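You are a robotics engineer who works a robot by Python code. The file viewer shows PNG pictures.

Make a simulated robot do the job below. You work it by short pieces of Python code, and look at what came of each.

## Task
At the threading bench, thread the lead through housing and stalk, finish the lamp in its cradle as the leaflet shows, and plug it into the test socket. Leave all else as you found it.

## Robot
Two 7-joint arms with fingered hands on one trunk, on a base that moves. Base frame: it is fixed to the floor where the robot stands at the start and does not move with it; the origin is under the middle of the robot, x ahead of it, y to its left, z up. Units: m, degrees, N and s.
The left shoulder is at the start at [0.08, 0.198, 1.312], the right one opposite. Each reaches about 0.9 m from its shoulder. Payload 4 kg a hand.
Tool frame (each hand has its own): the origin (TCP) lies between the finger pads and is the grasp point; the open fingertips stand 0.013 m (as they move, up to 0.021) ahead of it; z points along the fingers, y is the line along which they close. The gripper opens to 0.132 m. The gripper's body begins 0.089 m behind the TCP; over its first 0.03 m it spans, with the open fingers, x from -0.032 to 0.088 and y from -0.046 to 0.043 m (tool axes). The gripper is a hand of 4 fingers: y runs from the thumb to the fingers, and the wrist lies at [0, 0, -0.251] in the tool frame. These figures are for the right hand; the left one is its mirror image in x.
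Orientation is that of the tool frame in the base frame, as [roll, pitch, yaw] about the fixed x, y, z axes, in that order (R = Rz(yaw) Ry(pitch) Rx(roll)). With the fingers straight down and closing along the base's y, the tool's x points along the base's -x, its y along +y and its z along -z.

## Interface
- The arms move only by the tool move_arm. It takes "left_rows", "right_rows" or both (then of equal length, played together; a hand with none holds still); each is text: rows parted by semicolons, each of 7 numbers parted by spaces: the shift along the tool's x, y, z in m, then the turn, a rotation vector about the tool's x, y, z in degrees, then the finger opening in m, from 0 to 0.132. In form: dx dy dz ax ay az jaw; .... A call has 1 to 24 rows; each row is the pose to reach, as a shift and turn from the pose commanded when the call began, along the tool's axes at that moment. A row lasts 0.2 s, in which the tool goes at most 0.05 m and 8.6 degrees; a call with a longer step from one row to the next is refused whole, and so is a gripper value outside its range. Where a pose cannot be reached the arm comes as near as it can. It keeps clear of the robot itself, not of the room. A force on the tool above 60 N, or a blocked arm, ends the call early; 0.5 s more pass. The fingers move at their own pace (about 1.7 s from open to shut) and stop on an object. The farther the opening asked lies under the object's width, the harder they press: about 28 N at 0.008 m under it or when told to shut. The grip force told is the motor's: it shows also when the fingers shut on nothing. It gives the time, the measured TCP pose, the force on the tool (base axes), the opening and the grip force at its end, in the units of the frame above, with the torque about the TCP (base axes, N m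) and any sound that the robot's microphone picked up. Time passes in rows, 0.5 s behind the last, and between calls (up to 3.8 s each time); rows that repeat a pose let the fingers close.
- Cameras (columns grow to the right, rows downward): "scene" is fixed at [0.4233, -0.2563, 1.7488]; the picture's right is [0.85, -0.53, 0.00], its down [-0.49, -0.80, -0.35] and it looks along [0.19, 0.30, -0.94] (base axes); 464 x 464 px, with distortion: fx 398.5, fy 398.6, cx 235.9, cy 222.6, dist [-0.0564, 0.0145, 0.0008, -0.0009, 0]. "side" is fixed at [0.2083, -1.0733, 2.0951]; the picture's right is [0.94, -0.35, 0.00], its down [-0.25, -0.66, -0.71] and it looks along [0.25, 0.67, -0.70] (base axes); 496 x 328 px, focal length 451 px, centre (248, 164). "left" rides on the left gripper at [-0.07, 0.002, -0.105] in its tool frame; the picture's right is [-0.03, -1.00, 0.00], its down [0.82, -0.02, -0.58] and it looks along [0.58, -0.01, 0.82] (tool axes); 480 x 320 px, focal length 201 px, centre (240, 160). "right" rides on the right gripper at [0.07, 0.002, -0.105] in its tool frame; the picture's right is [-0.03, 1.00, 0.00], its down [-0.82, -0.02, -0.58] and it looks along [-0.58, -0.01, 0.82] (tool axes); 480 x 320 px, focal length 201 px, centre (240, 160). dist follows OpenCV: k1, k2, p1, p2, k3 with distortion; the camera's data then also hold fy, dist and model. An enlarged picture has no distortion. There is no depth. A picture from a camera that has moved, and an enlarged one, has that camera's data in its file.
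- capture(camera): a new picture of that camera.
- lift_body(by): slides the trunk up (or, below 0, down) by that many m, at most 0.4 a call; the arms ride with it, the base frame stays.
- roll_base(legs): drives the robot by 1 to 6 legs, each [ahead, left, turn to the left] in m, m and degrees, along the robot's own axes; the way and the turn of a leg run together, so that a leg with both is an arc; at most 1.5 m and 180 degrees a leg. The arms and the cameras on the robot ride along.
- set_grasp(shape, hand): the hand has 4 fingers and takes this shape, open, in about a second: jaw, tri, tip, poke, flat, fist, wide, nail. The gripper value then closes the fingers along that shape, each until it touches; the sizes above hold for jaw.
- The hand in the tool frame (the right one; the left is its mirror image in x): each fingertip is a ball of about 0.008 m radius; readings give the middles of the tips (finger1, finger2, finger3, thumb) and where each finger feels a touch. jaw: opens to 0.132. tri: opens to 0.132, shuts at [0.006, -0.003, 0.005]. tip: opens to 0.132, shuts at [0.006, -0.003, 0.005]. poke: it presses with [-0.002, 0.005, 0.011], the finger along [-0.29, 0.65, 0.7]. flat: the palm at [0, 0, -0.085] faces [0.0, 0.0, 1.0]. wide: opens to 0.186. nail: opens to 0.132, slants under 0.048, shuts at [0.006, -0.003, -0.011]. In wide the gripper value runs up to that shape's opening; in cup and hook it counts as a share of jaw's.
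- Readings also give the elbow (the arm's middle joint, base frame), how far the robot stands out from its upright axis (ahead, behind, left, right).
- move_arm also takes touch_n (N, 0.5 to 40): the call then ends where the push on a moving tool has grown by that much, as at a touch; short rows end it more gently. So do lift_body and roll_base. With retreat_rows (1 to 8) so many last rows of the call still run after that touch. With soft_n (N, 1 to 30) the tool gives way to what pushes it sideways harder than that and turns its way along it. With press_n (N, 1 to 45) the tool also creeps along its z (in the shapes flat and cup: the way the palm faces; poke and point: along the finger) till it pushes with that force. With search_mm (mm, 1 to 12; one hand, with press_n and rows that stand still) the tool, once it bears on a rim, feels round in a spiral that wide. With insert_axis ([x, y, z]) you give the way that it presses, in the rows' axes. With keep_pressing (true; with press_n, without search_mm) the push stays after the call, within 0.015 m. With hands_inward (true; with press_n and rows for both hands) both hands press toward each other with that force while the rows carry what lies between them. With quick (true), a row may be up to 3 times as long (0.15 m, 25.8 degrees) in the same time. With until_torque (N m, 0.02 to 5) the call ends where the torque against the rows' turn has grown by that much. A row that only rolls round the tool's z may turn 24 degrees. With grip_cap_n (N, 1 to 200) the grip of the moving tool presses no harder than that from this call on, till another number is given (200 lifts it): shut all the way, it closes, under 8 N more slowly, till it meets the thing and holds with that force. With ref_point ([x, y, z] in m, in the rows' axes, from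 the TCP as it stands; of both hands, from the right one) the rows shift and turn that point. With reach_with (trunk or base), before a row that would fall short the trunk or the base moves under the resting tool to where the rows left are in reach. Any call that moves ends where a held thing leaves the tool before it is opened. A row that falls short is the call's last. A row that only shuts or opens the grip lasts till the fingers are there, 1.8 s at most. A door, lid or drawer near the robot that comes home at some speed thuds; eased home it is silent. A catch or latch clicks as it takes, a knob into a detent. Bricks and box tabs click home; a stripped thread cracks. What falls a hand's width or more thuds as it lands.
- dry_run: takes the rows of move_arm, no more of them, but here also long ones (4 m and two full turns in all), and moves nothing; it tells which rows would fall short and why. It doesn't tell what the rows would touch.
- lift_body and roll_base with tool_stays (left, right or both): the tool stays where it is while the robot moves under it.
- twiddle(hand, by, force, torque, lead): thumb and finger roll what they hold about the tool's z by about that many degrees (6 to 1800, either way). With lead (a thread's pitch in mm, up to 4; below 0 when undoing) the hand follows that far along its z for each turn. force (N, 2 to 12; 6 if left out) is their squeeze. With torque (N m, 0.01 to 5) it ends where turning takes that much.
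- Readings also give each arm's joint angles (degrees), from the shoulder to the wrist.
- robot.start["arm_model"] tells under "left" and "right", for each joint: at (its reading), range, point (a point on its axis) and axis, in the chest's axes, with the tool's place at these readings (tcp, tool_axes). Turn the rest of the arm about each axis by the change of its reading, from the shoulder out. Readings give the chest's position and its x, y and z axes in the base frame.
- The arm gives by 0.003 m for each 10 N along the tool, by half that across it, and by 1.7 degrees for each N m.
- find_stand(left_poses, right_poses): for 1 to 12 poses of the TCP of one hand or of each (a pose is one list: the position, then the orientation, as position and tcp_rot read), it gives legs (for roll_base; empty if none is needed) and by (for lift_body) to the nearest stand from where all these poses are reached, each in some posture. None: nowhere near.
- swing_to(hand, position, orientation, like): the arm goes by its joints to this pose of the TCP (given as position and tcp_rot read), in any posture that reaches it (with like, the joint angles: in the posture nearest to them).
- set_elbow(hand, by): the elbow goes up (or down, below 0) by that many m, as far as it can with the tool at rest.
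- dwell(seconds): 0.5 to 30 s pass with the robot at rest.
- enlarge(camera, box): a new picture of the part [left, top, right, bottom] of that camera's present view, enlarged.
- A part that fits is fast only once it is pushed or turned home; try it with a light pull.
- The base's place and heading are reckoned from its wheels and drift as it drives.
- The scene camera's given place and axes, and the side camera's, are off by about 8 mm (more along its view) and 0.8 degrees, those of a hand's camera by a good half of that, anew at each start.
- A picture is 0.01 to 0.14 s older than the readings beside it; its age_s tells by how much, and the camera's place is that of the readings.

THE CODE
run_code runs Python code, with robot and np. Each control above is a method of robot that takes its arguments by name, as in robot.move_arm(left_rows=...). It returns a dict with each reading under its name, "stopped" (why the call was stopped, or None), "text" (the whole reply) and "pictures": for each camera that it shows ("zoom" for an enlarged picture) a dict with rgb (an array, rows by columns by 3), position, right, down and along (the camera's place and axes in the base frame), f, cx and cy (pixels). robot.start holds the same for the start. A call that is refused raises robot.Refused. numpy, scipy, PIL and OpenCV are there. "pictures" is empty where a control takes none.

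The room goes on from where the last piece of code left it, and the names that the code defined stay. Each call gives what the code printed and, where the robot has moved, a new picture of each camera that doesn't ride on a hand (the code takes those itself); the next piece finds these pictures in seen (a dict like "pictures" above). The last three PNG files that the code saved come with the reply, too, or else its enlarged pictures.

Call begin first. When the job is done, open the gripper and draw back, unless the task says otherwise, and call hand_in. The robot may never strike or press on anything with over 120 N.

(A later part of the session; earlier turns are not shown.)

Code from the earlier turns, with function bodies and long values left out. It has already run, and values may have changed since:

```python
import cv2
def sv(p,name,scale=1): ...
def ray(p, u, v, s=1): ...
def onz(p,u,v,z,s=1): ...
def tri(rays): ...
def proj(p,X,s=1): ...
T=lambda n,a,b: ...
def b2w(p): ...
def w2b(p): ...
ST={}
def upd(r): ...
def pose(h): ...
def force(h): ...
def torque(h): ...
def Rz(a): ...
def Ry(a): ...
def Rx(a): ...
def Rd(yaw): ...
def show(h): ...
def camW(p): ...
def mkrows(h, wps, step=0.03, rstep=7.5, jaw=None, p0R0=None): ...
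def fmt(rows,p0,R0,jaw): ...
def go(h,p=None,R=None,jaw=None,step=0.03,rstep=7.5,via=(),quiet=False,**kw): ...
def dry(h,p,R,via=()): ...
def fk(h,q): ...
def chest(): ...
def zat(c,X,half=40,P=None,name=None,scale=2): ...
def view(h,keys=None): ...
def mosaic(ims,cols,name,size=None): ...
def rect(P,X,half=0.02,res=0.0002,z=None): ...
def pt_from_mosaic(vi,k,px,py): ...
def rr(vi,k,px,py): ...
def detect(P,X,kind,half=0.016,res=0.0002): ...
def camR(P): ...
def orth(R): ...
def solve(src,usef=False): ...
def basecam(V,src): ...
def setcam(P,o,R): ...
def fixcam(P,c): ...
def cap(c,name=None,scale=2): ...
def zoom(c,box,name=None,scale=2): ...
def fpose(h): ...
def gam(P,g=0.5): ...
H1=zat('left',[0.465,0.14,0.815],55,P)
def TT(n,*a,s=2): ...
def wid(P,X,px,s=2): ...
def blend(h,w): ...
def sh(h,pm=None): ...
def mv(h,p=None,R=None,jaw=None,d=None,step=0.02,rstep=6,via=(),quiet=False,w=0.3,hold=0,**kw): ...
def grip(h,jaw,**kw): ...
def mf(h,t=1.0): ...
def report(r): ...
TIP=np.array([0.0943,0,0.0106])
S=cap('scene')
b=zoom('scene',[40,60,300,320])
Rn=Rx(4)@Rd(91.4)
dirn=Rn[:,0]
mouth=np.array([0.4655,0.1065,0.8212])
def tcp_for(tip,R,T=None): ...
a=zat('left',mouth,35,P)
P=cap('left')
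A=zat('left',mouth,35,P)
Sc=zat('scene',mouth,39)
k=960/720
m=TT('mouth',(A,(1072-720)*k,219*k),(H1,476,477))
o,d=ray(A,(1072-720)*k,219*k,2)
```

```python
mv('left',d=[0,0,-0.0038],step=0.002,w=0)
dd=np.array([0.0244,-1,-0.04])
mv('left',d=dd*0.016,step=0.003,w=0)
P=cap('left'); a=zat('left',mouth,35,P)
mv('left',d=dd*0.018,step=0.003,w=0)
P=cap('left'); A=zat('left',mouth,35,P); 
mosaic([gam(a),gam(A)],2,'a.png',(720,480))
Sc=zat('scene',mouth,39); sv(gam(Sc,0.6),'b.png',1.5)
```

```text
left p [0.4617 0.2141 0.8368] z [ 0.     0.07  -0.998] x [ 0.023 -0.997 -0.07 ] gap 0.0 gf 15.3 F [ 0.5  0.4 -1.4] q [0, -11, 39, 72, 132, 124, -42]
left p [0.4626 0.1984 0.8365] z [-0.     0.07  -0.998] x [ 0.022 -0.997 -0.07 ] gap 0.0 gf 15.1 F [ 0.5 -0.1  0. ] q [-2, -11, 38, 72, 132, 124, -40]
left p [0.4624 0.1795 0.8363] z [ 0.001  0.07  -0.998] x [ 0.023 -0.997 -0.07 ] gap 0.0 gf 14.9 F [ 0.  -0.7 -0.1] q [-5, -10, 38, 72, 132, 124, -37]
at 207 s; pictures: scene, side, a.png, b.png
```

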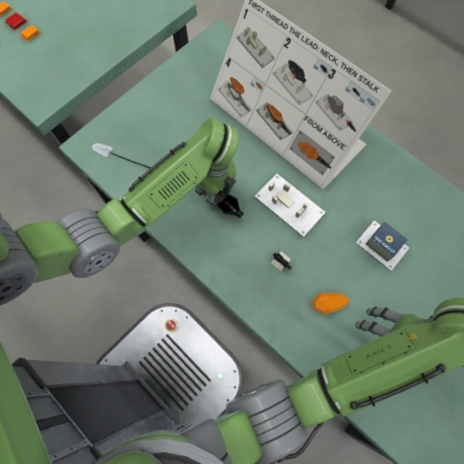

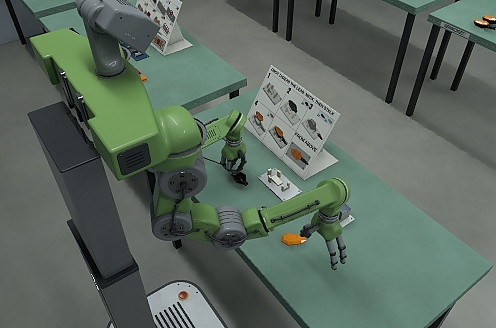

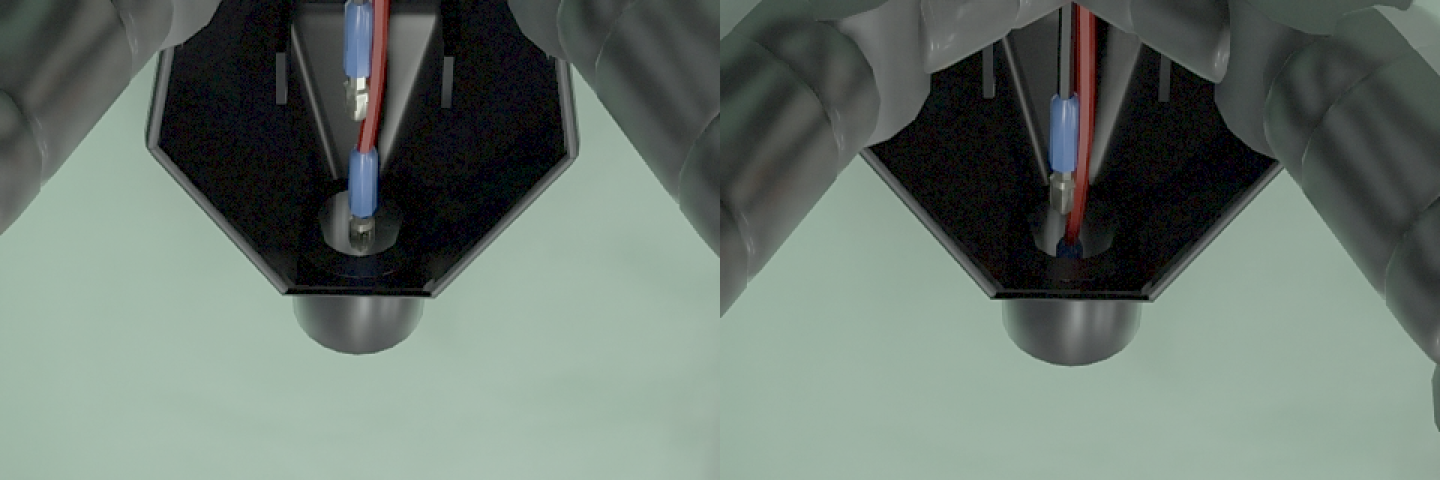

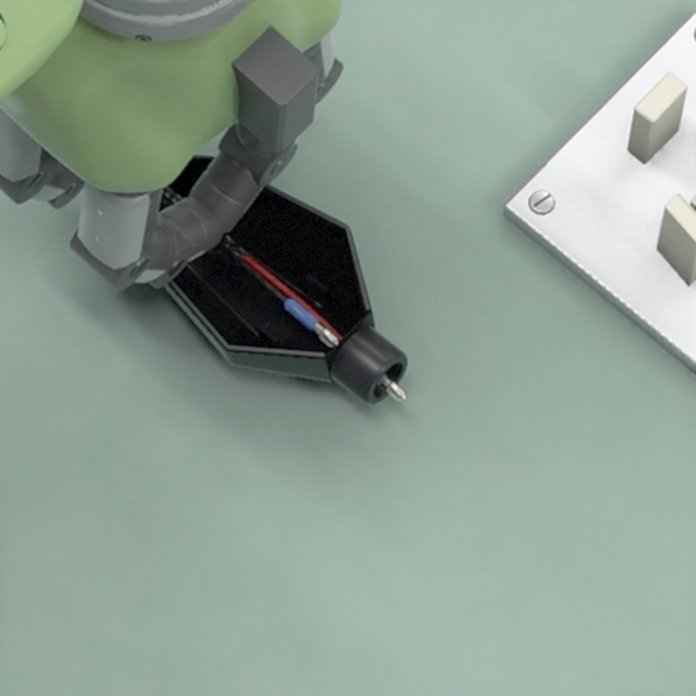

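```python
dd=np.array([0.0244,-1,-0.03])
mv('left',d=dd*0.015,step=0.003,w=0)
P=cap('left'); a=zat('left',mouth,50,P)
mv('left',d=dd*0.010,step=0.003,w=0)
P=cap('left'); A=zat('left',mouth,50,P); 
mosaic([gam(a),gam(A)],2,'a.png',(720,480))
Sc=zat('scene',mouth,39); sv(gam(Sc,0.6),'b.png',1.5)
```

```text
left p [0.4625 0.1655 0.8369] z [ 0.001  0.071 -0.998] x [ 0.024 -0.997 -0.07 ] gap 0.0 gf 15.2 F [ 0.   0.1 -0.5] q [-7, -10, 38, 72, 131, 125, -35]
left p [0.4639 0.156  0.8351] z [ 0.001  0.07  -0.998] x [ 0.023 -0.997 -0.07 ] gap 0.0 gf 14.6 F [-0.3  0.3 -0.1] q [-9, -9, 37, 72, 132, 125, -34]
at 217 s; pictures: scene, side, a.png, b.png
```

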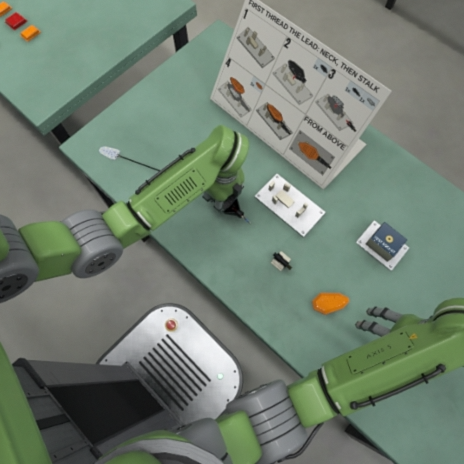

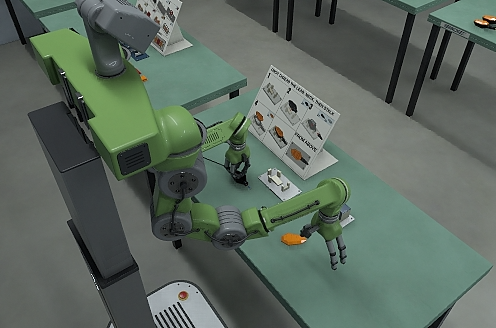

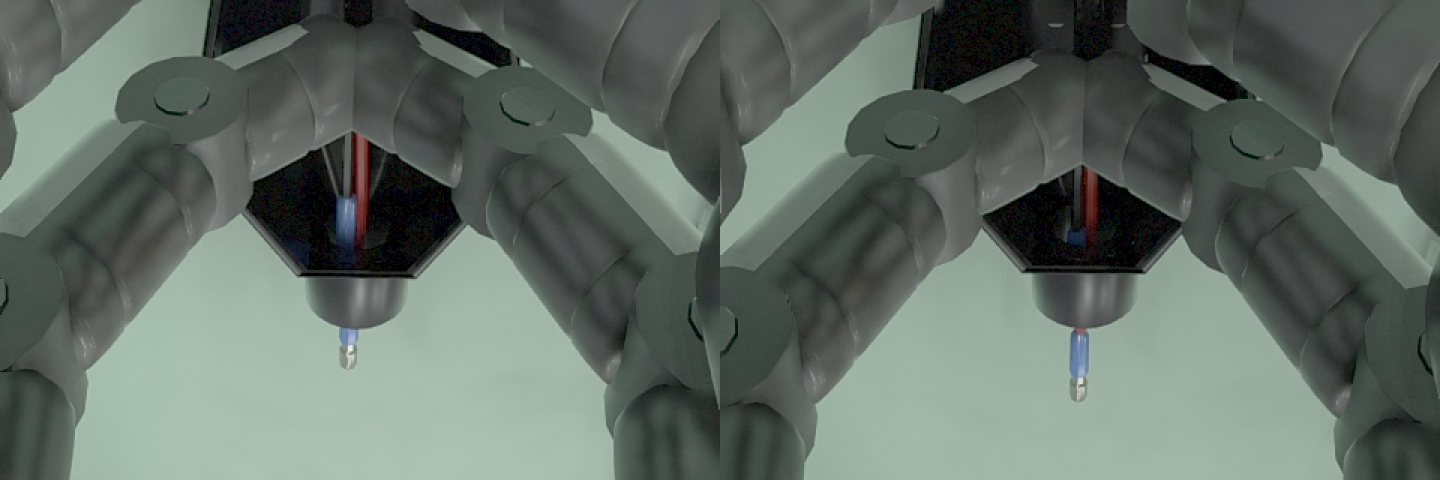

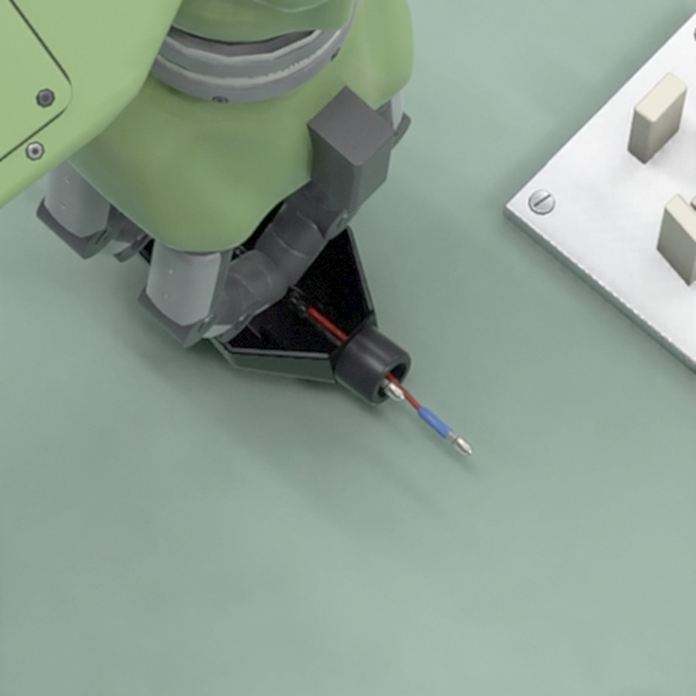

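```python
mv('left',d=[0,0,0.001],w=0,quiet=True)
grip('left',0.007,hold=2)
mv('left',d=[0,0,0.03],step=0.005)
mv('left',[0.464,0.23,0.87],Rd(90),jaw=0.03,step=0.015)
P=cap('left','a.png')
Sc=zoom('scene',[90,120,270,260],'b.png',1.5)
```

```text
left p [0.4647 0.1556 0.8364] z [-0.     0.07  -0.998] x [ 0.023 -0.997 -0.07 ] gap 0.0074 gf 0.1 F [-0.3  0.1  0.2] q [-9, -9, 37, 71, 132, 125, -34]
left p [0.4636 0.1547 0.8675] z [ 0.001  0.07  -0.998] x [ 0.023 -0.997 -0.07 ] gap 0.0074 gf 0.0 F [0.1 0.4 0.2] q [-9, -11, 43, 73, 127, 132, -39]
left p [0.4631 0.2314 0.8713] z [ 0.     0.004 -1.   ] x [ 0.002 -1.    -0.004] gap 0.0304 gf 0.0 F [ 0.1 -0.7 -0.5] q [4, -13, 45, 73, 131, 132, -53]
at 226 s; pictures: scene, side, a.png, b.png
```

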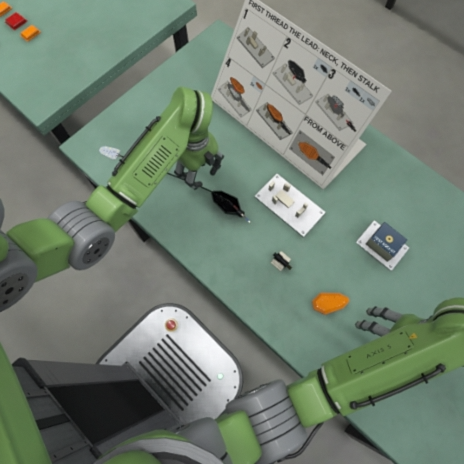

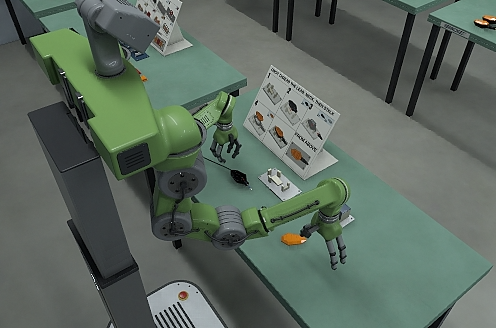

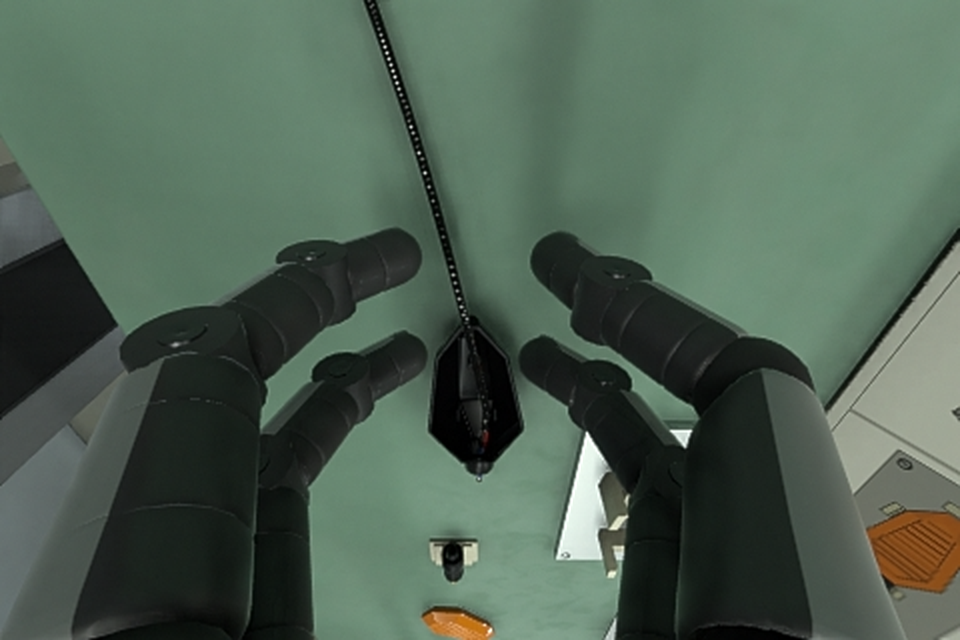

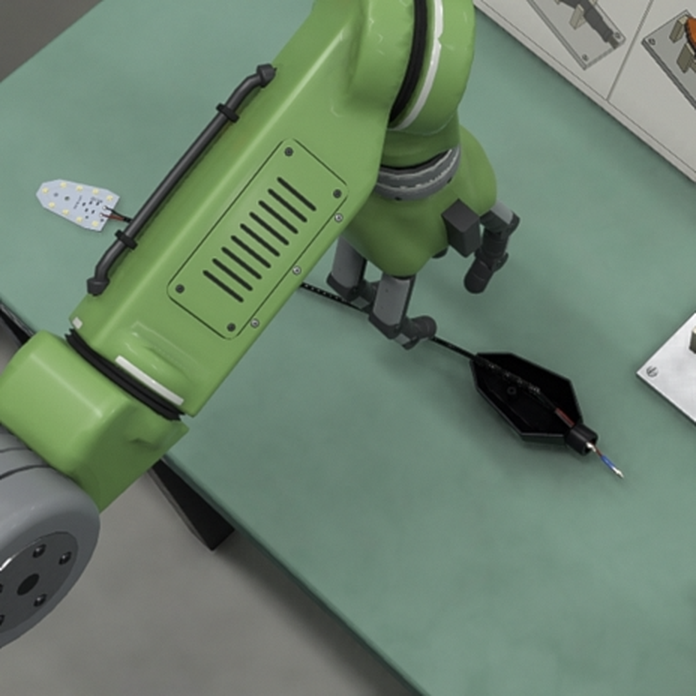

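```python
mv('left',[0.464,0.06,0.87],Rd(90),jaw=0.03,step=0.015)
P=cap('left'); A=zat('left',[0.465,0.10,0.82],80,P); sv(gam(A,0.6),'a.png',2)
mv('left',[0.464,0.23,0.87],Rd(90),jaw=0.03,step=0.02)
Sc=zat('scene',mouth,39); sv(gam(Sc,0.6),'b.png',2)
Sd=zat('side',mouth,27); sv(gam(Sd,0.6),'c.png',2)
```

```text
left p [0.4642 0.0611 0.8703] z [ 0.     0.003 -1.   ] x [ 0.003 -1.    -0.003] gap 0.0304 gf 0.1 F [-0.5 -0.3 -0.1] q [-19, -6, 39, 71, 131, 132, -28]
left p [0.4661 0.2295 0.8691] z [-0.001 -0.    -1.   ] x [ 0.001 -1.     0.   ] gap 0.0304 gf 0.0 F [-0.6  0.7  0.8] q [4, -12, 44, 72, 131, 131, -52]
at 232 s; pictures: scene, side, a.png, b.png, c.png
```

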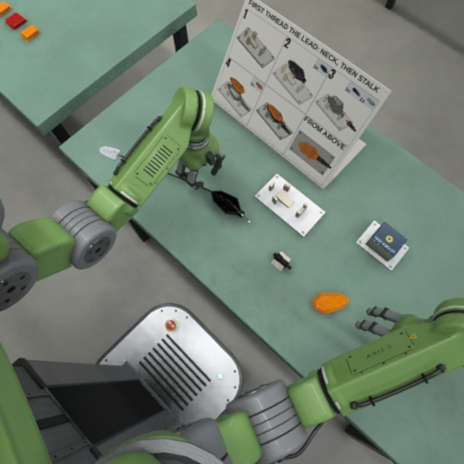

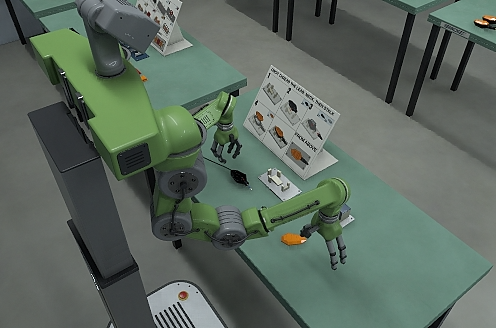

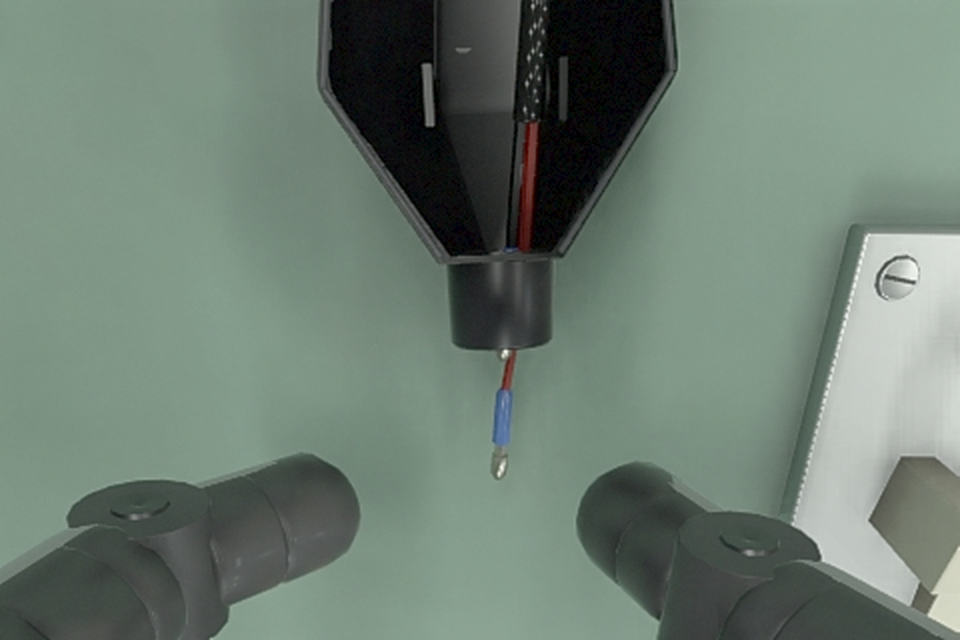

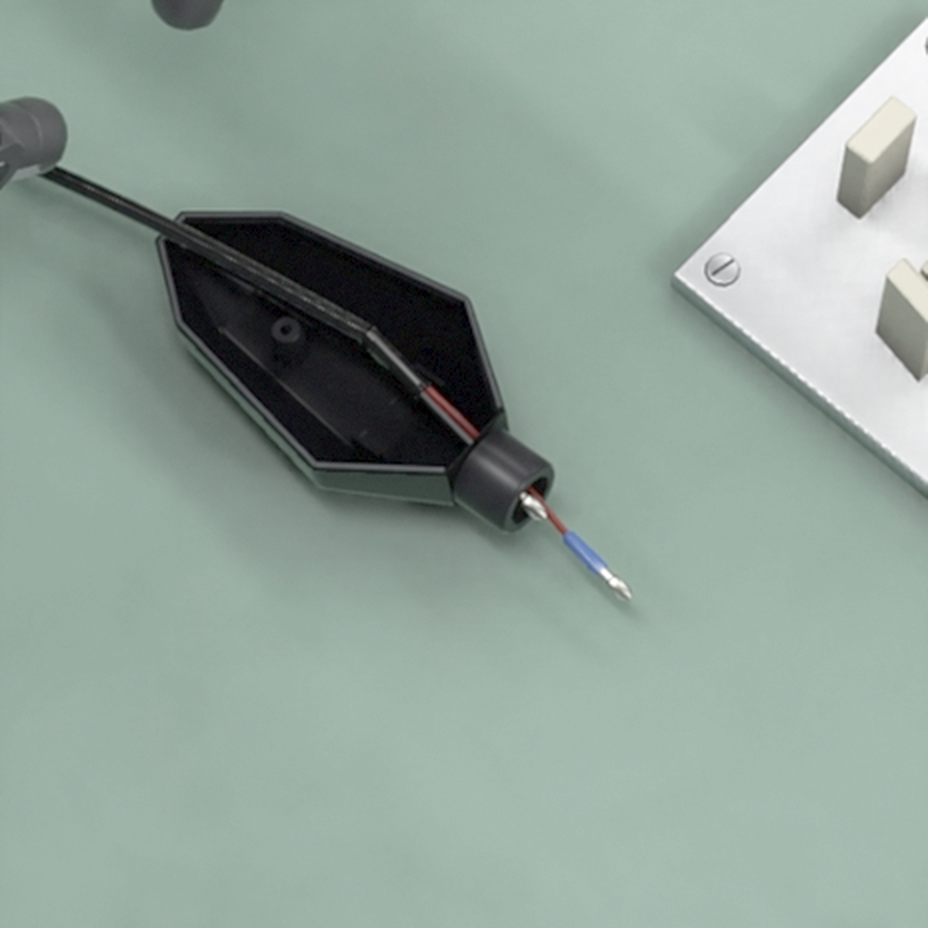

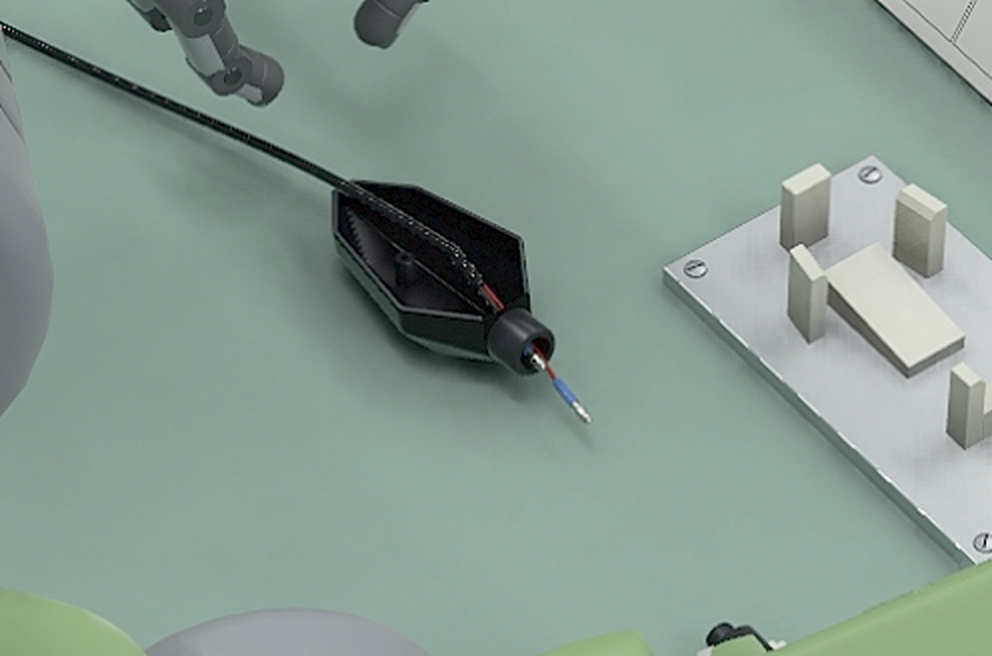

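```python
tp=TT('tip',(A,499,478),(Sc,631,598),(Sd,590,421))
b1=TT('blue1',(A,504,390),(Sc,567,535),(Sd,556,379))
se=TT('sleeve',(A,529,122),(Sc,423,388),(Sd,481,285))
TT('kink',(Sc,367,334),(Sd,457,251))
TT('wide near',(A,319,86),(Sc,314,466)); TT('wide far',(A,678,68),(Sc,470,297))
TT('rear near',(A,442,263),(Sc,448,469)); TT('rear far',(A,562,256),(Sc,504,409))
TT('neck',(Sc,533,503),(Sd,538,353))
d=(tp-se)/np.linalg.norm(tp-se); print(d,np.linalg.norm(tp-se))
```

```text
tip [0.4705 0.0631 0.8126] [0.5 0.1 0.3]
blue1 [0.4706 0.0821 0.8156] [0.6 0.3 0.3]
sleeve [0.4716 0.1254 0.8223] [0.1 0.3 0.2]
kink [0.473  0.1426 0.8226] [0.6 0.6]
wide near [0.4413 0.1286 0.8273] [0.4 0.4]
wide far [0.4928 0.1324 0.8249] [0.5 0.5]
rear near [0.4593 0.1066 0.8309] [0.4 0.4]
rear far [0.4779 0.108  0.8289] [0.4 0.4]
neck [0.4696 0.0907 0.8211] [0.2 0.2]
[-0.0171 -0.9881 -0.1529] 0.06308907201271456
at 232 s; pictures: none, as the robot has not moved
```

```python
G=np.array([0.4706,0.0745,0.8144]); GP=np.array([-0.018,0,0.008])
R1=Rd(90)
mv('left',tcp_for(G,R1,GP)+[0,0,0.045],R1,jaw=0.014,step=0.02)
mv('left',tcp_for(G,R1,GP),R1,step=0.006)
P=cap('left'); a=zat('left',G,45,P)
grip('left',0.0,hold=6); print(ST['left_fingertips'])
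P=cap('left'); b=zat('left',G,45,P)
mosaic([gam(a,0.6),gam(b,0.6)],2,'a.png',(720,480))
```

```text
left p [0.4715 0.0556 0.8667] z [-0.001  0.    -1.   ] x [ 0.002 -1.    -0.   ] gap 0.0143 gf 0.2 F [ 1.4  0.1 -0.6] q [-20, -4, 37, 70, 132, 131, -27]
left p [0.4705 0.0576 0.8223] z [-0.002  0.001 -1.   ] x [ 0.001 -1.    -0.001] gap 0.0143 gf 0.0 F [ 0.4  0.3 -1.6] q [-19, -1, 30, 68, 138, 120, -21]
left p [0.47   0.0574 0.8224] z [-0.001  0.001 -1.   ] x [ 0.001 -1.    -0.001] gap 0.0 gf 15.8 F [ 0.3 -0.3  0.4] q [-19, -1, 30, 68, 138, 120, -21]
[[-0.0179, 0.0044, 0.0023], [0.0173, 0.005, 0.004], [0.0181, -0.0055, 0.0034], [-0.0193, -0.0024, 0.0041]]
at 239 s; pictures: scene, side, a.png
```

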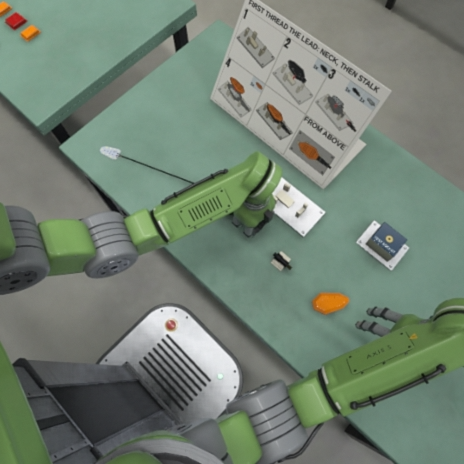

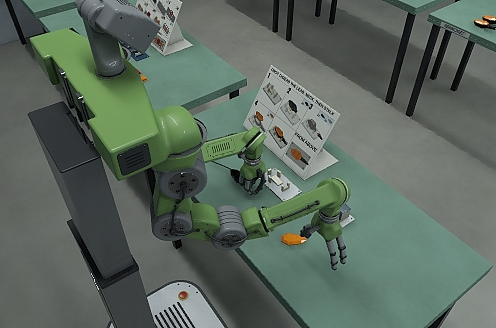

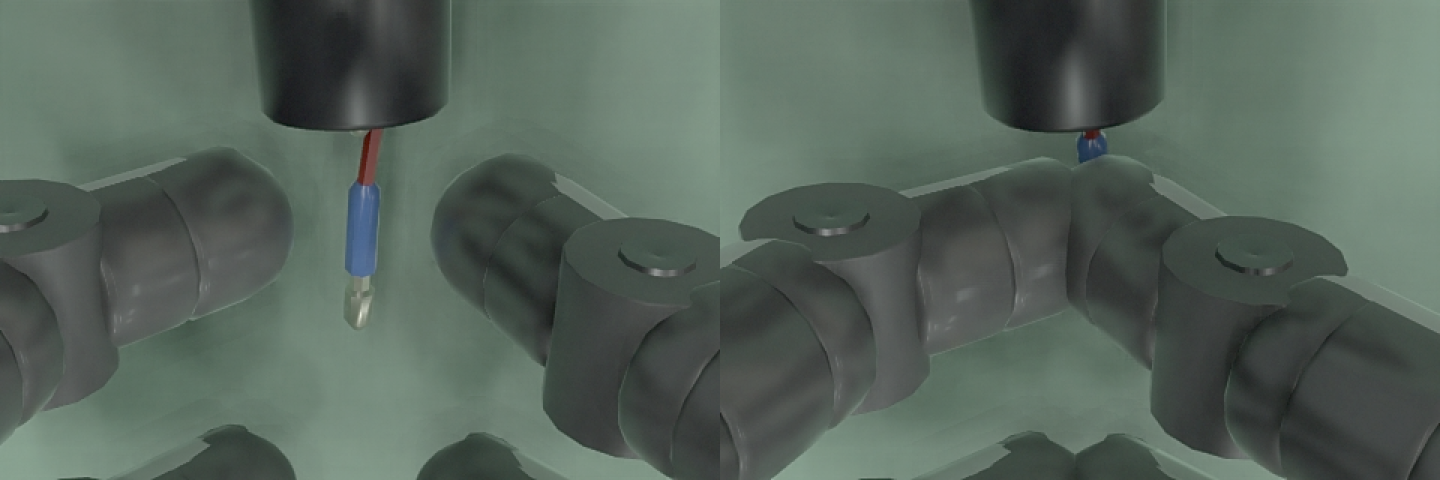

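```python
r=mv('left',d=[0,-0.006,0.002],step=0.002,w=0)
P=cap('left'); a=zat('left',G,45,P)
r=mv('left',d=[0,-0.006,0.002],step=0.002,w=0)
P=cap('left'); b=zat('left',G,45,P)
mosaic([gam(a,0.6),gam(b,0.6)],2,'a.png',(720,480))
```

```text
left p [0.4699 0.0519 0.8248] z [-0.001  0.001 -1.   ] x [ 0.001 -1.    -0.001] gap 0.0 gf 15.1 F [-0.6  1.4  0.3] q [-20, -1, 30, 68, 138, 121, -20]
left p [0.4684 0.0452 0.8266] z [-0.001  0.002 -1.   ] x [ 0.001 -1.    -0.002] gap 0.0 gf 15.1 F [-0.3 -0.4  0.1] q [-21, -1, 31, 68, 138, 121, -20]
at 243 s; pictures: scene, side, a.png
```

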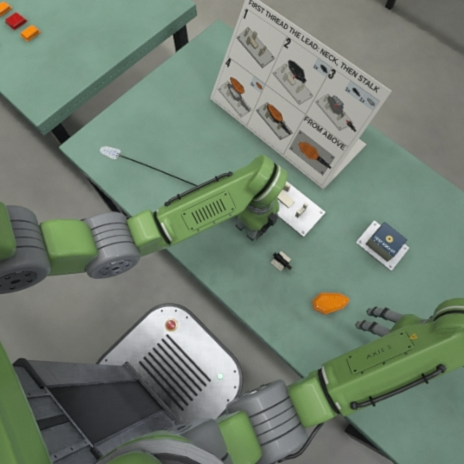

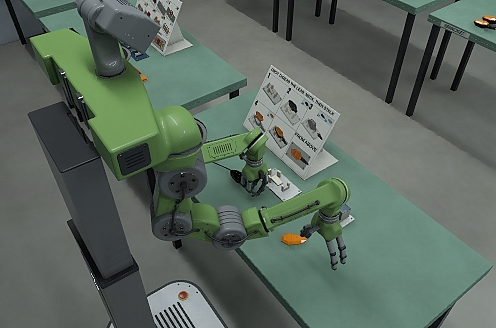

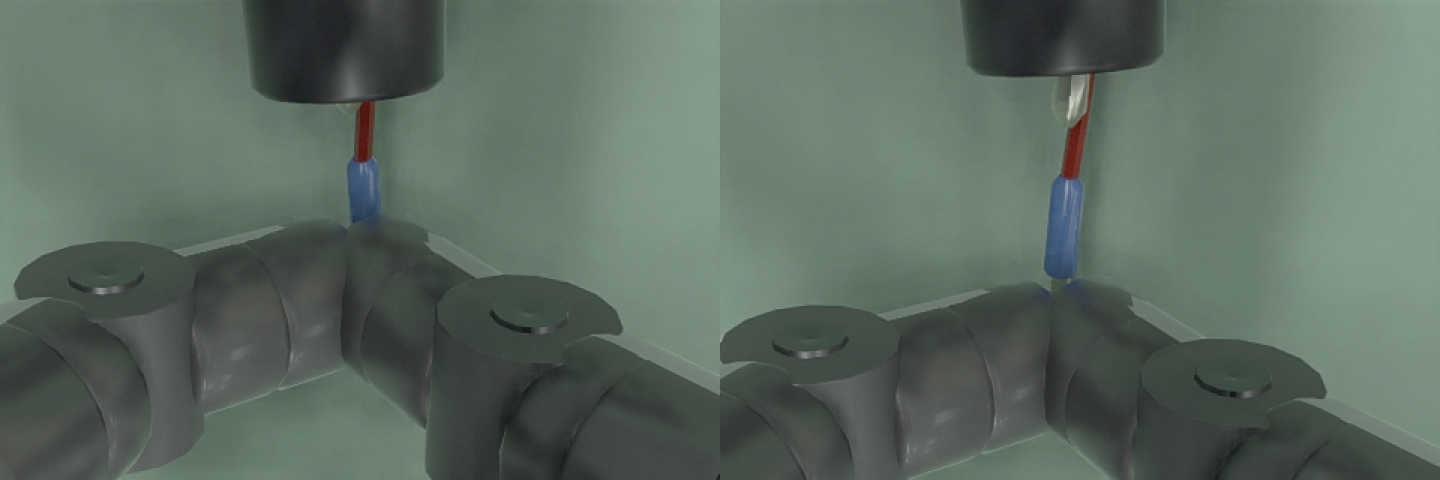

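```python
grip('left',0.014,hold=2)
GP=np.array([-0.018,0,0.0035])
mv('left',tcp_for(G+[0,0.0005,0],R1,GP),R1,step=0.004)
P=cap('left'); a=zat('left',G,45,P)
grip('left',0.006,hold=1,grip_cap_n=6); print(ST['left_fingertips'])
P=cap('left'); b=zat('left',G,45,P)
grip('left',0.0,hold=6,grip_cap_n=6); print(ST['left_fingertips'])
P=cap('left'); c=zat('left',G,45,P)
mosaic([gam(a,0.6),gam(b,0.6),gam(c,0.6)],3,'a.png')
```

```text
left p [0.4684 0.0453 0.8266] z [-0.001  0.002 -1.   ] x [ 0.001 -1.    -0.002] gap 0.0155 gf 0.0 F [-0.2 -0.7 -0.7] q [-21, -1, 31, 68, 138, 121, -20]
left p [0.4695 0.0571 0.8187] z [-0.001 -0.    -1.   ] x [ 0.002 -1.     0.   ] gap 0.0155 gf 0.0 F [-0.2 -0.4  0.3] q [-19, -1, 30, 68, 139, 119, -20]
left p [0.4693 0.0571 0.8185] z [-0.     0.001 -1.   ] x [ 0.001 -1.    -0.001] gap 0.0044 gf 0.1 F [-0.3 -0.2 -0.2] q [-20, -1, 30, 68, 139, 119, -20]
[[-0.0184, 0.0114, 0.0039], [0.0171, 0.01, 0.0047], [0.0184, -0.009, 0.0043], [-0.0187, -0.0103, 0.0059]]
left p [0.4693 0.0571 0.8185] z [-0.     0.001 -1.   ] x [ 0.001 -1.    -0.001] gap 0.0 gf 6.0 F [-0.3  0.5  0.2] q [-20, -1, 30, 68, 139, 119, -20]
[[-0.0184, 0.0026, 0.0037], [0.0184, 0.0054, 0.0049], [0.0181, -0.0053, 0.0051], [-0.0168, -0.0033, 0.0041]]
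at 249 s; pictures: scene, side, a.png
```

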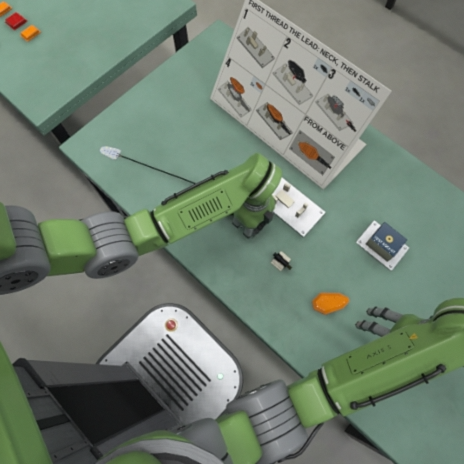

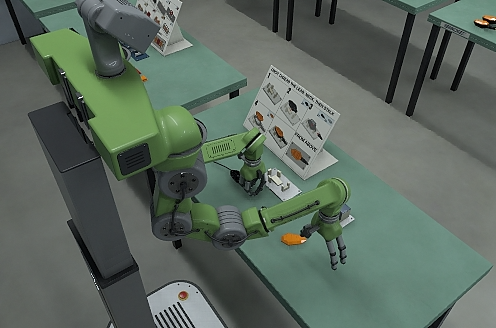

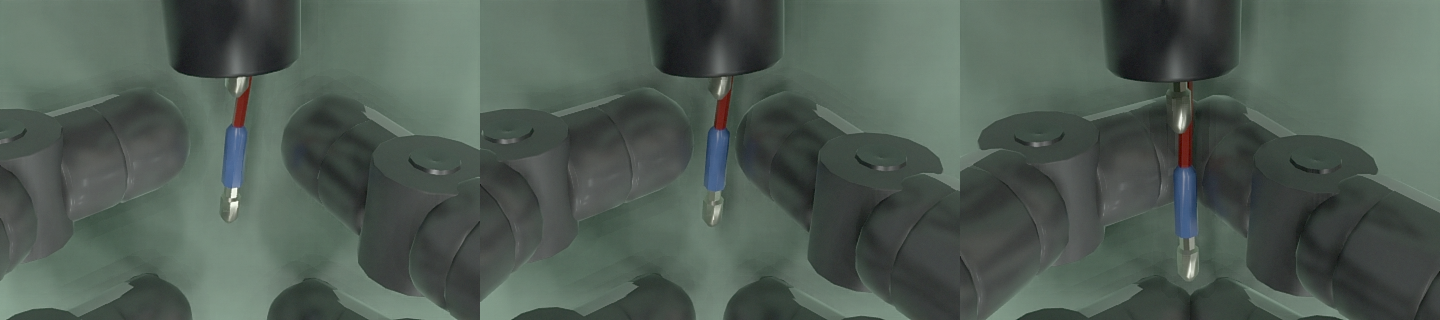

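```python
r=mv('left',d=[0,-0.008,0.0],step=0.002,w=0); print(r['text'])
P=cap('left'); a=zat('left',G,45,P)
mosaic([gam(c,0.6),gam(a,0.6)],2,'a.png',(720,480))
```

```text
left p [0.47   0.0488 0.8183] z [-0.001  0.001 -1.   ] x [ 0.002 -1.    -0.001] gap 0.0 gf 6.2 F [0.6 0.4 0.5] q [-21, 0, 29, 67, 139, 119, -19]
clock: 250.1
left_position: [0.635, 0.0181, 0.8184]
left_tcp_rot: [179.9, 0.1, -75.1]
left_wrist_force: [0.5, 0.5, 0.5]
left_torque: [0.02, 0.01, 0.02]
left_finger_gap: 0.0
left_finger_force: 6.2
left_shape: jaw
left_fingertips: [[-0.0184, 0.0026, 0.0037], [0.0184, 0.0054, 0.0049], [0.0181, -0.0053, 0.0051], [-0.0168, -0.0033, 0.0041]]
left_joint angles: [-21.0, -0.8, 29.8, 67.9, 139.3, 119.5, -19.6]
left_elbow: [0.3255, 0.0517, 1.0695]
right_position: [0.7157, -0.3723, 0.9304]
right_tcp_rot: [179.8, -0.2, -165.1]
right_wrist_force: [0.7, -0.4, -0.4]
right_torque: [0.02, -0.02, -0.03]
right_finger_gap: 0.132
right_finger_force: 0.1
right_shape: jaw
right_fingertips: [[0.0182, 0.0739, 0.0056], [-0.0182, 0.0741, 0.0049], [-0.0182, -0.0741, 0.005], [0.0176, -0.0737, 0.0048]]
right_joint angles: [22.5, -14.7, 59.3, 65.9, 123.5, 143.5, 10.8]
right_elbow: [0.4192, -0.3318, 1.1091]
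left joints allow a turn about the tool's z of: [160.0, -190.0]
trunk travel left (down, up): [-0.776, 0.064]
robot x, y, heading: [0.1924, -0.148, 14.9]
stands out: [0.525, 0.275, 0.284, 0.434]
chest position: [0.1932, -0.1474, 1.3666]
chest axes: [[0.9669, 0.2551, -0.0019], [-0.2551, 0.9669, 0.0007], [0.002, -0.0002, 1.0]]
at 250 s; pictures: scene, side, a.png
```

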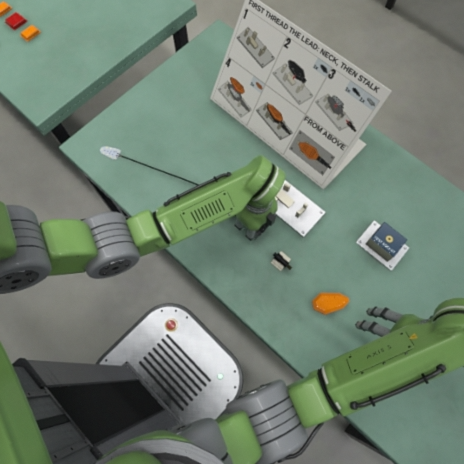

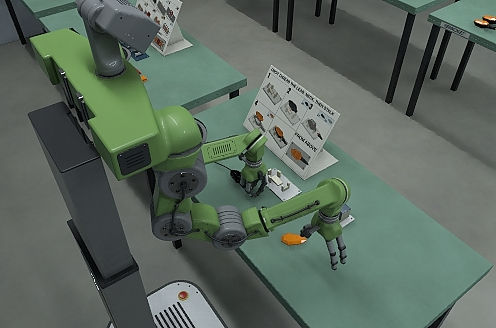

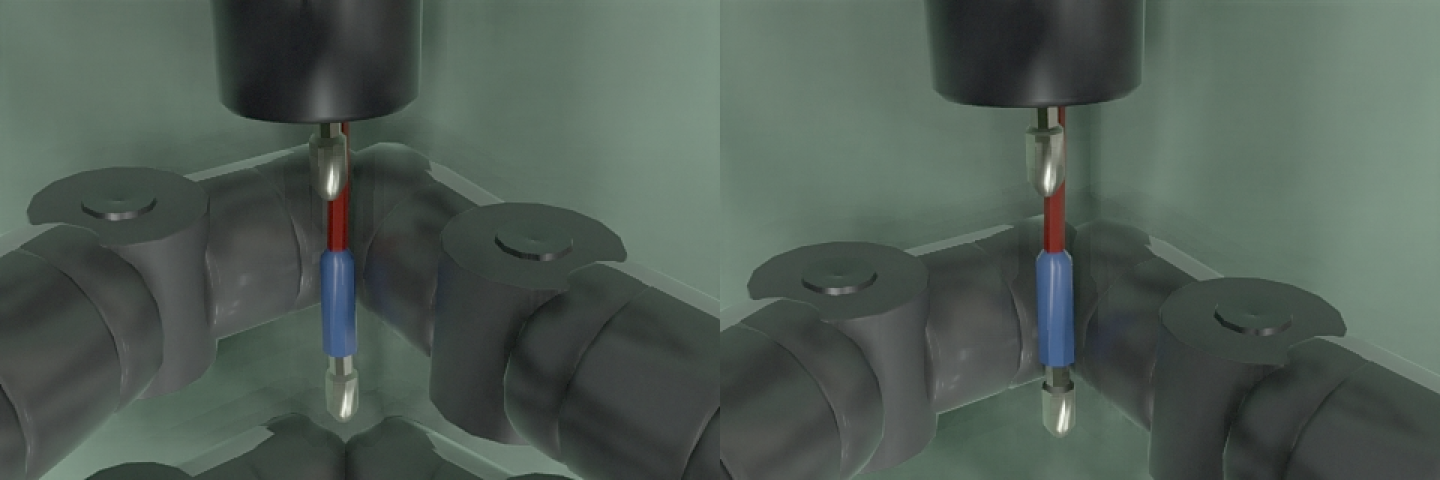

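```python
grip('left',0.014,hold=2,grip_cap_n=15)
GP=np.array([-0.018,0,0.0052])
mv('left',tcp_for(G+[0,0.0005,0],R1,GP),R1,step=0.004)
P=cap('left'); a=zat('left',G,45,P)
grip('left',0.002,hold=4); print(ST['left_fingertips'])
P=cap('left'); b=zat('left',G,45,P)
r=mv('left',d=[0,-0.008,0.001],step=0.002,w=0)
P=cap('left'); c=zat('left',G,45,P)
mosaic([gam(a,0.6),gam(b,0.6),gam(c,0.6)],3,'a.png')
```

```text
left p [0.4702 0.0487 0.8186] z [-0.     0.001 -1.   ] x [ 0.001 -1.    -0.001] gap 0.0139 gf 0.1 F [ 0.5 -0.1  0.7] q [-21, 0, 29, 67, 139, 119, -19]
left p [0.47   0.0575 0.82  ] z [-0.001  0.    -1.   ] x [ 0.003 -1.    -0.   ] gap 0.0139 gf 0.1 F [-0.6 -0.4  0.6] q [-19, -1, 30, 68, 139, 120, -20]
left p [0.4697 0.0574 0.8198] z [-0.     0.001 -1.   ] x [ 0.002 -1.    -0.001] gap 0.0 gf 15.2 F [-0.1  0.   0.1] q [-20, -1, 30, 68, 139, 120, -20]
[[-0.018, 0.0027, 0.0027], [0.0181, 0.0058, 0.0033], [0.0181, -0.0058, 0.0037], [-0.0184, -0.0053, 0.0051]]
left p [0.4703 0.0504 0.82  ] z [-0.001  0.002 -1.   ] x [ 0.002 -1.    -0.002] gap 0.0 gf 15.2 F [-0.   0.3  0.3] q [-20, 0, 30, 68, 139, 120, -19]
at 255 s; pictures: scene, side, a.png
```

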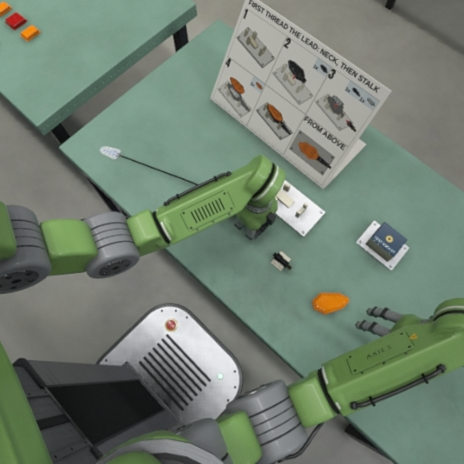

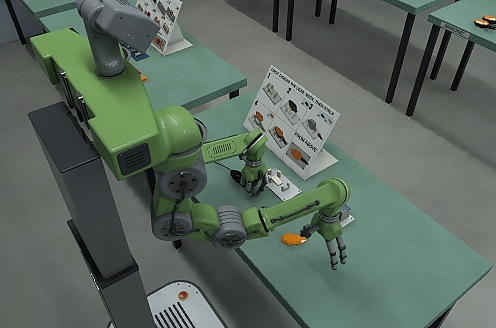

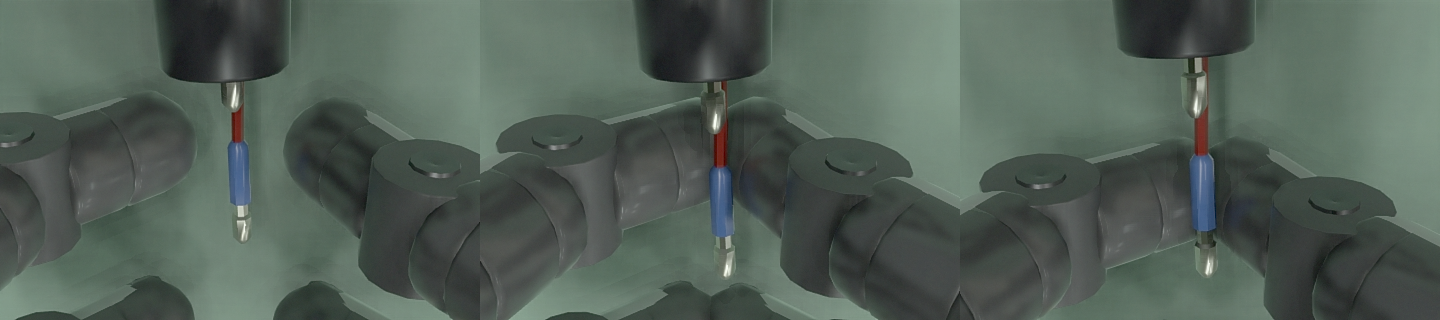

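```python
grip('left',0.02,hold=2)
mv('left',d=[0,0,0.05],step=0.01,quiet=True)
mv('left',[0.50,0.22,0.87],Rd(90),jaw=0.06,step=0.02,quiet=True)
Pa=cap('left'); Za=zat('left',[0.455,0.25,0.81],100,Pa)
mv('left',[0.41,0.22,0.87],Rd(90),step=0.02,quiet=True)
Pb=cap('left'); Zb=zat('left',[0.455,0.25,0.81],100,Pb)
def projN(P,X):
    X=X-P['position']; z=X@P['along']
    return P['cx']+P['f']*(X@P['right'])/z-0.5,P['cy']+P['f']*(X@P['down'])/z-0.5
def cordxz(Ps,y,xr,zr=(0.799,0.84),ax=1):
    xs=np.arange(xr[0],xr[1],0.0002); zs=np.arange(zr[0],zr[1],0.0002)
    XX,ZZ=np.meshgrid(xs,zs); pts=np.stack([XX,np.full_like(XX,y),ZZ],-1) if ax==1 else np.stack([np.full_like(XX,y),XX,ZZ],-1)
    sc=0
    for P in Ps:
        f=P['rgb'].astype(np.float32); gm=((f[...,1]-f[...,0])>8)&(f[...,1]>45)
        dk=(~gm).astype(np.float32); w=0.002*P['f']/((pts.reshape(-1,3).mean(0)-P['position'])@P['along'])
        dk=cv2.GaussianBlur(dk,(0,0),w*0.8)-cv2.GaussianBlur(dk,(0,0),w*2.5)
        u,v=projN(P,pts); sc=sc+cv2.remap(dk,u.astype(np.float32),v.astype(np.float32),cv2.INTER_LINEAR)
    i=np.unravel_index(sc.argmax(),sc.shape); return pts[i],sc[i]/len(Ps)
for y in np.arange(0.2,0.29,0.01): print(*cordxz([Za,Zb],y,(0.42,0.48)))
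mosaic([gam(Za,0.7),gam(Zb,0.7)],2,'a.png',(720,480))
```

```text
left p [0.4703 0.0503 0.8201] z [-0.001  0.001 -1.   ] x [ 0.002 -1.    -0.001] gap 0.0203 gf 0.0 F [1.  0.4 0.7] q [-20, 0, 30, 68, 139, 120, -19]
[0.4556 0.2    0.8192] 0.2509361
[0.4538 0.21   0.8206] 0.25734335
[0.4518 0.22   0.8168] 0.30790645
[0.4492 0.23   0.8164] 0.38919878
[0.4468 0.24   0.8156] 0.45562857
[0.444  0.25   0.8138] 0.4565497
[0.441  0.26   0.8122] 0.454426
[0.4382 0.27   0.8106] 0.4570408
[0.435 0.28  0.809] 0.45129496
at 263 s; pictures: scene, side, a.png
```

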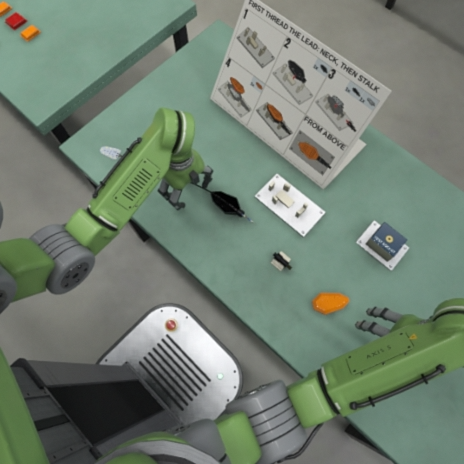

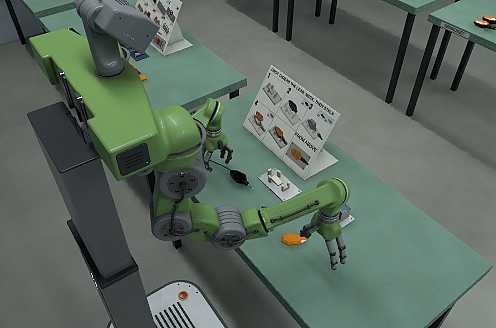

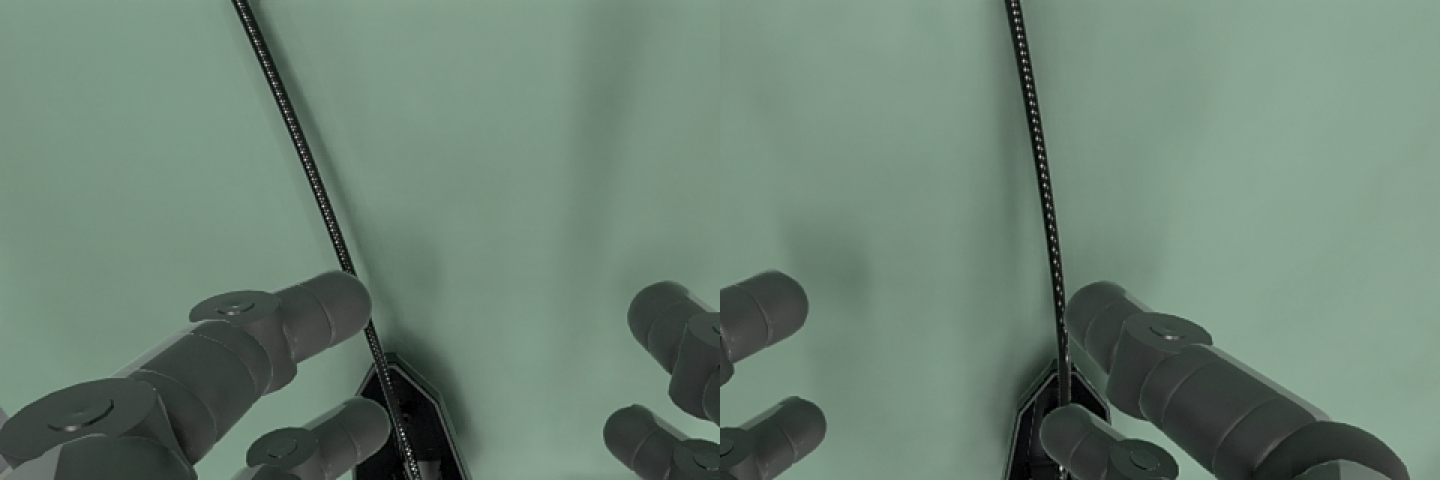

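```python
R2=Rz(15.6)@Rx(-8.5)@Rd(90); G2=np.array([0.4432,0.2525,0.8134]); GP2=np.array([0,0,0.009])
mv('left',tcp_for(G2,R2,GP2)+[0,0,0.04],R2,jaw=0.016,step=0.015,quiet=True)
mv('left',tcp_for(G2,R2,GP2),R2,step=0.006)
P=cap('left'); a=zat('left',G2,70,P)
grip('left',0.0,hold=8,grip_cap_n=15); print(ST['left_fingertips'])
P=cap('left'); b=zat('left',G2,70,P); s0=zat('scene',[0.468,0.11,0.82],39)
r=mv('left',d=R2[:,0]*0.008+[0,0,0.003],step=0.002,w=0)
P=cap('left'); c=zat('left',G2,70,P); s1=zat('scene',[0.468,0.11,0.82],39)
mosaic([gam(a,0.6),gam(b,0.6),gam(c,0.6)],3,'a.png'); mosaic([gam(s0,0.6),gam(s1,0.6)],2,'b.png')
```

```text
left p [0.4437 0.2533 0.8218] z [ 0.039 -0.149 -0.988] x [ 0.26  -0.953  0.154] gap 0.0151 gf 0.2 F [-0.3 -0.1  0.8] q [14, -12, 34, 76, 147, 121, -40]
left p [0.4436 0.2538 0.8216] z [ 0.04  -0.148 -0.988] x [ 0.261 -0.953  0.153] gap 0.0 gf 14.5 F [-0.   0.3 -0.1] q [14, -12, 34, 76, 147, 121, -39]
[[-0.0182, 0.0082, 0.0063], [0.0183, 0.0048, 0.0062], [0.0183, -0.0047, 0.0064], [-0.0177, -0.0034, 0.0067]]
left p [0.4449 0.246  0.8261] z [ 0.038 -0.148 -0.988] x [ 0.261 -0.953  0.153] gap 0.0 gf 15.1 F [-0.2 -0.5 -0.3] q [13, -13, 35, 77, 146, 122, -39]
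at 270 s; pictures: scene, side, a.png, b.png
```

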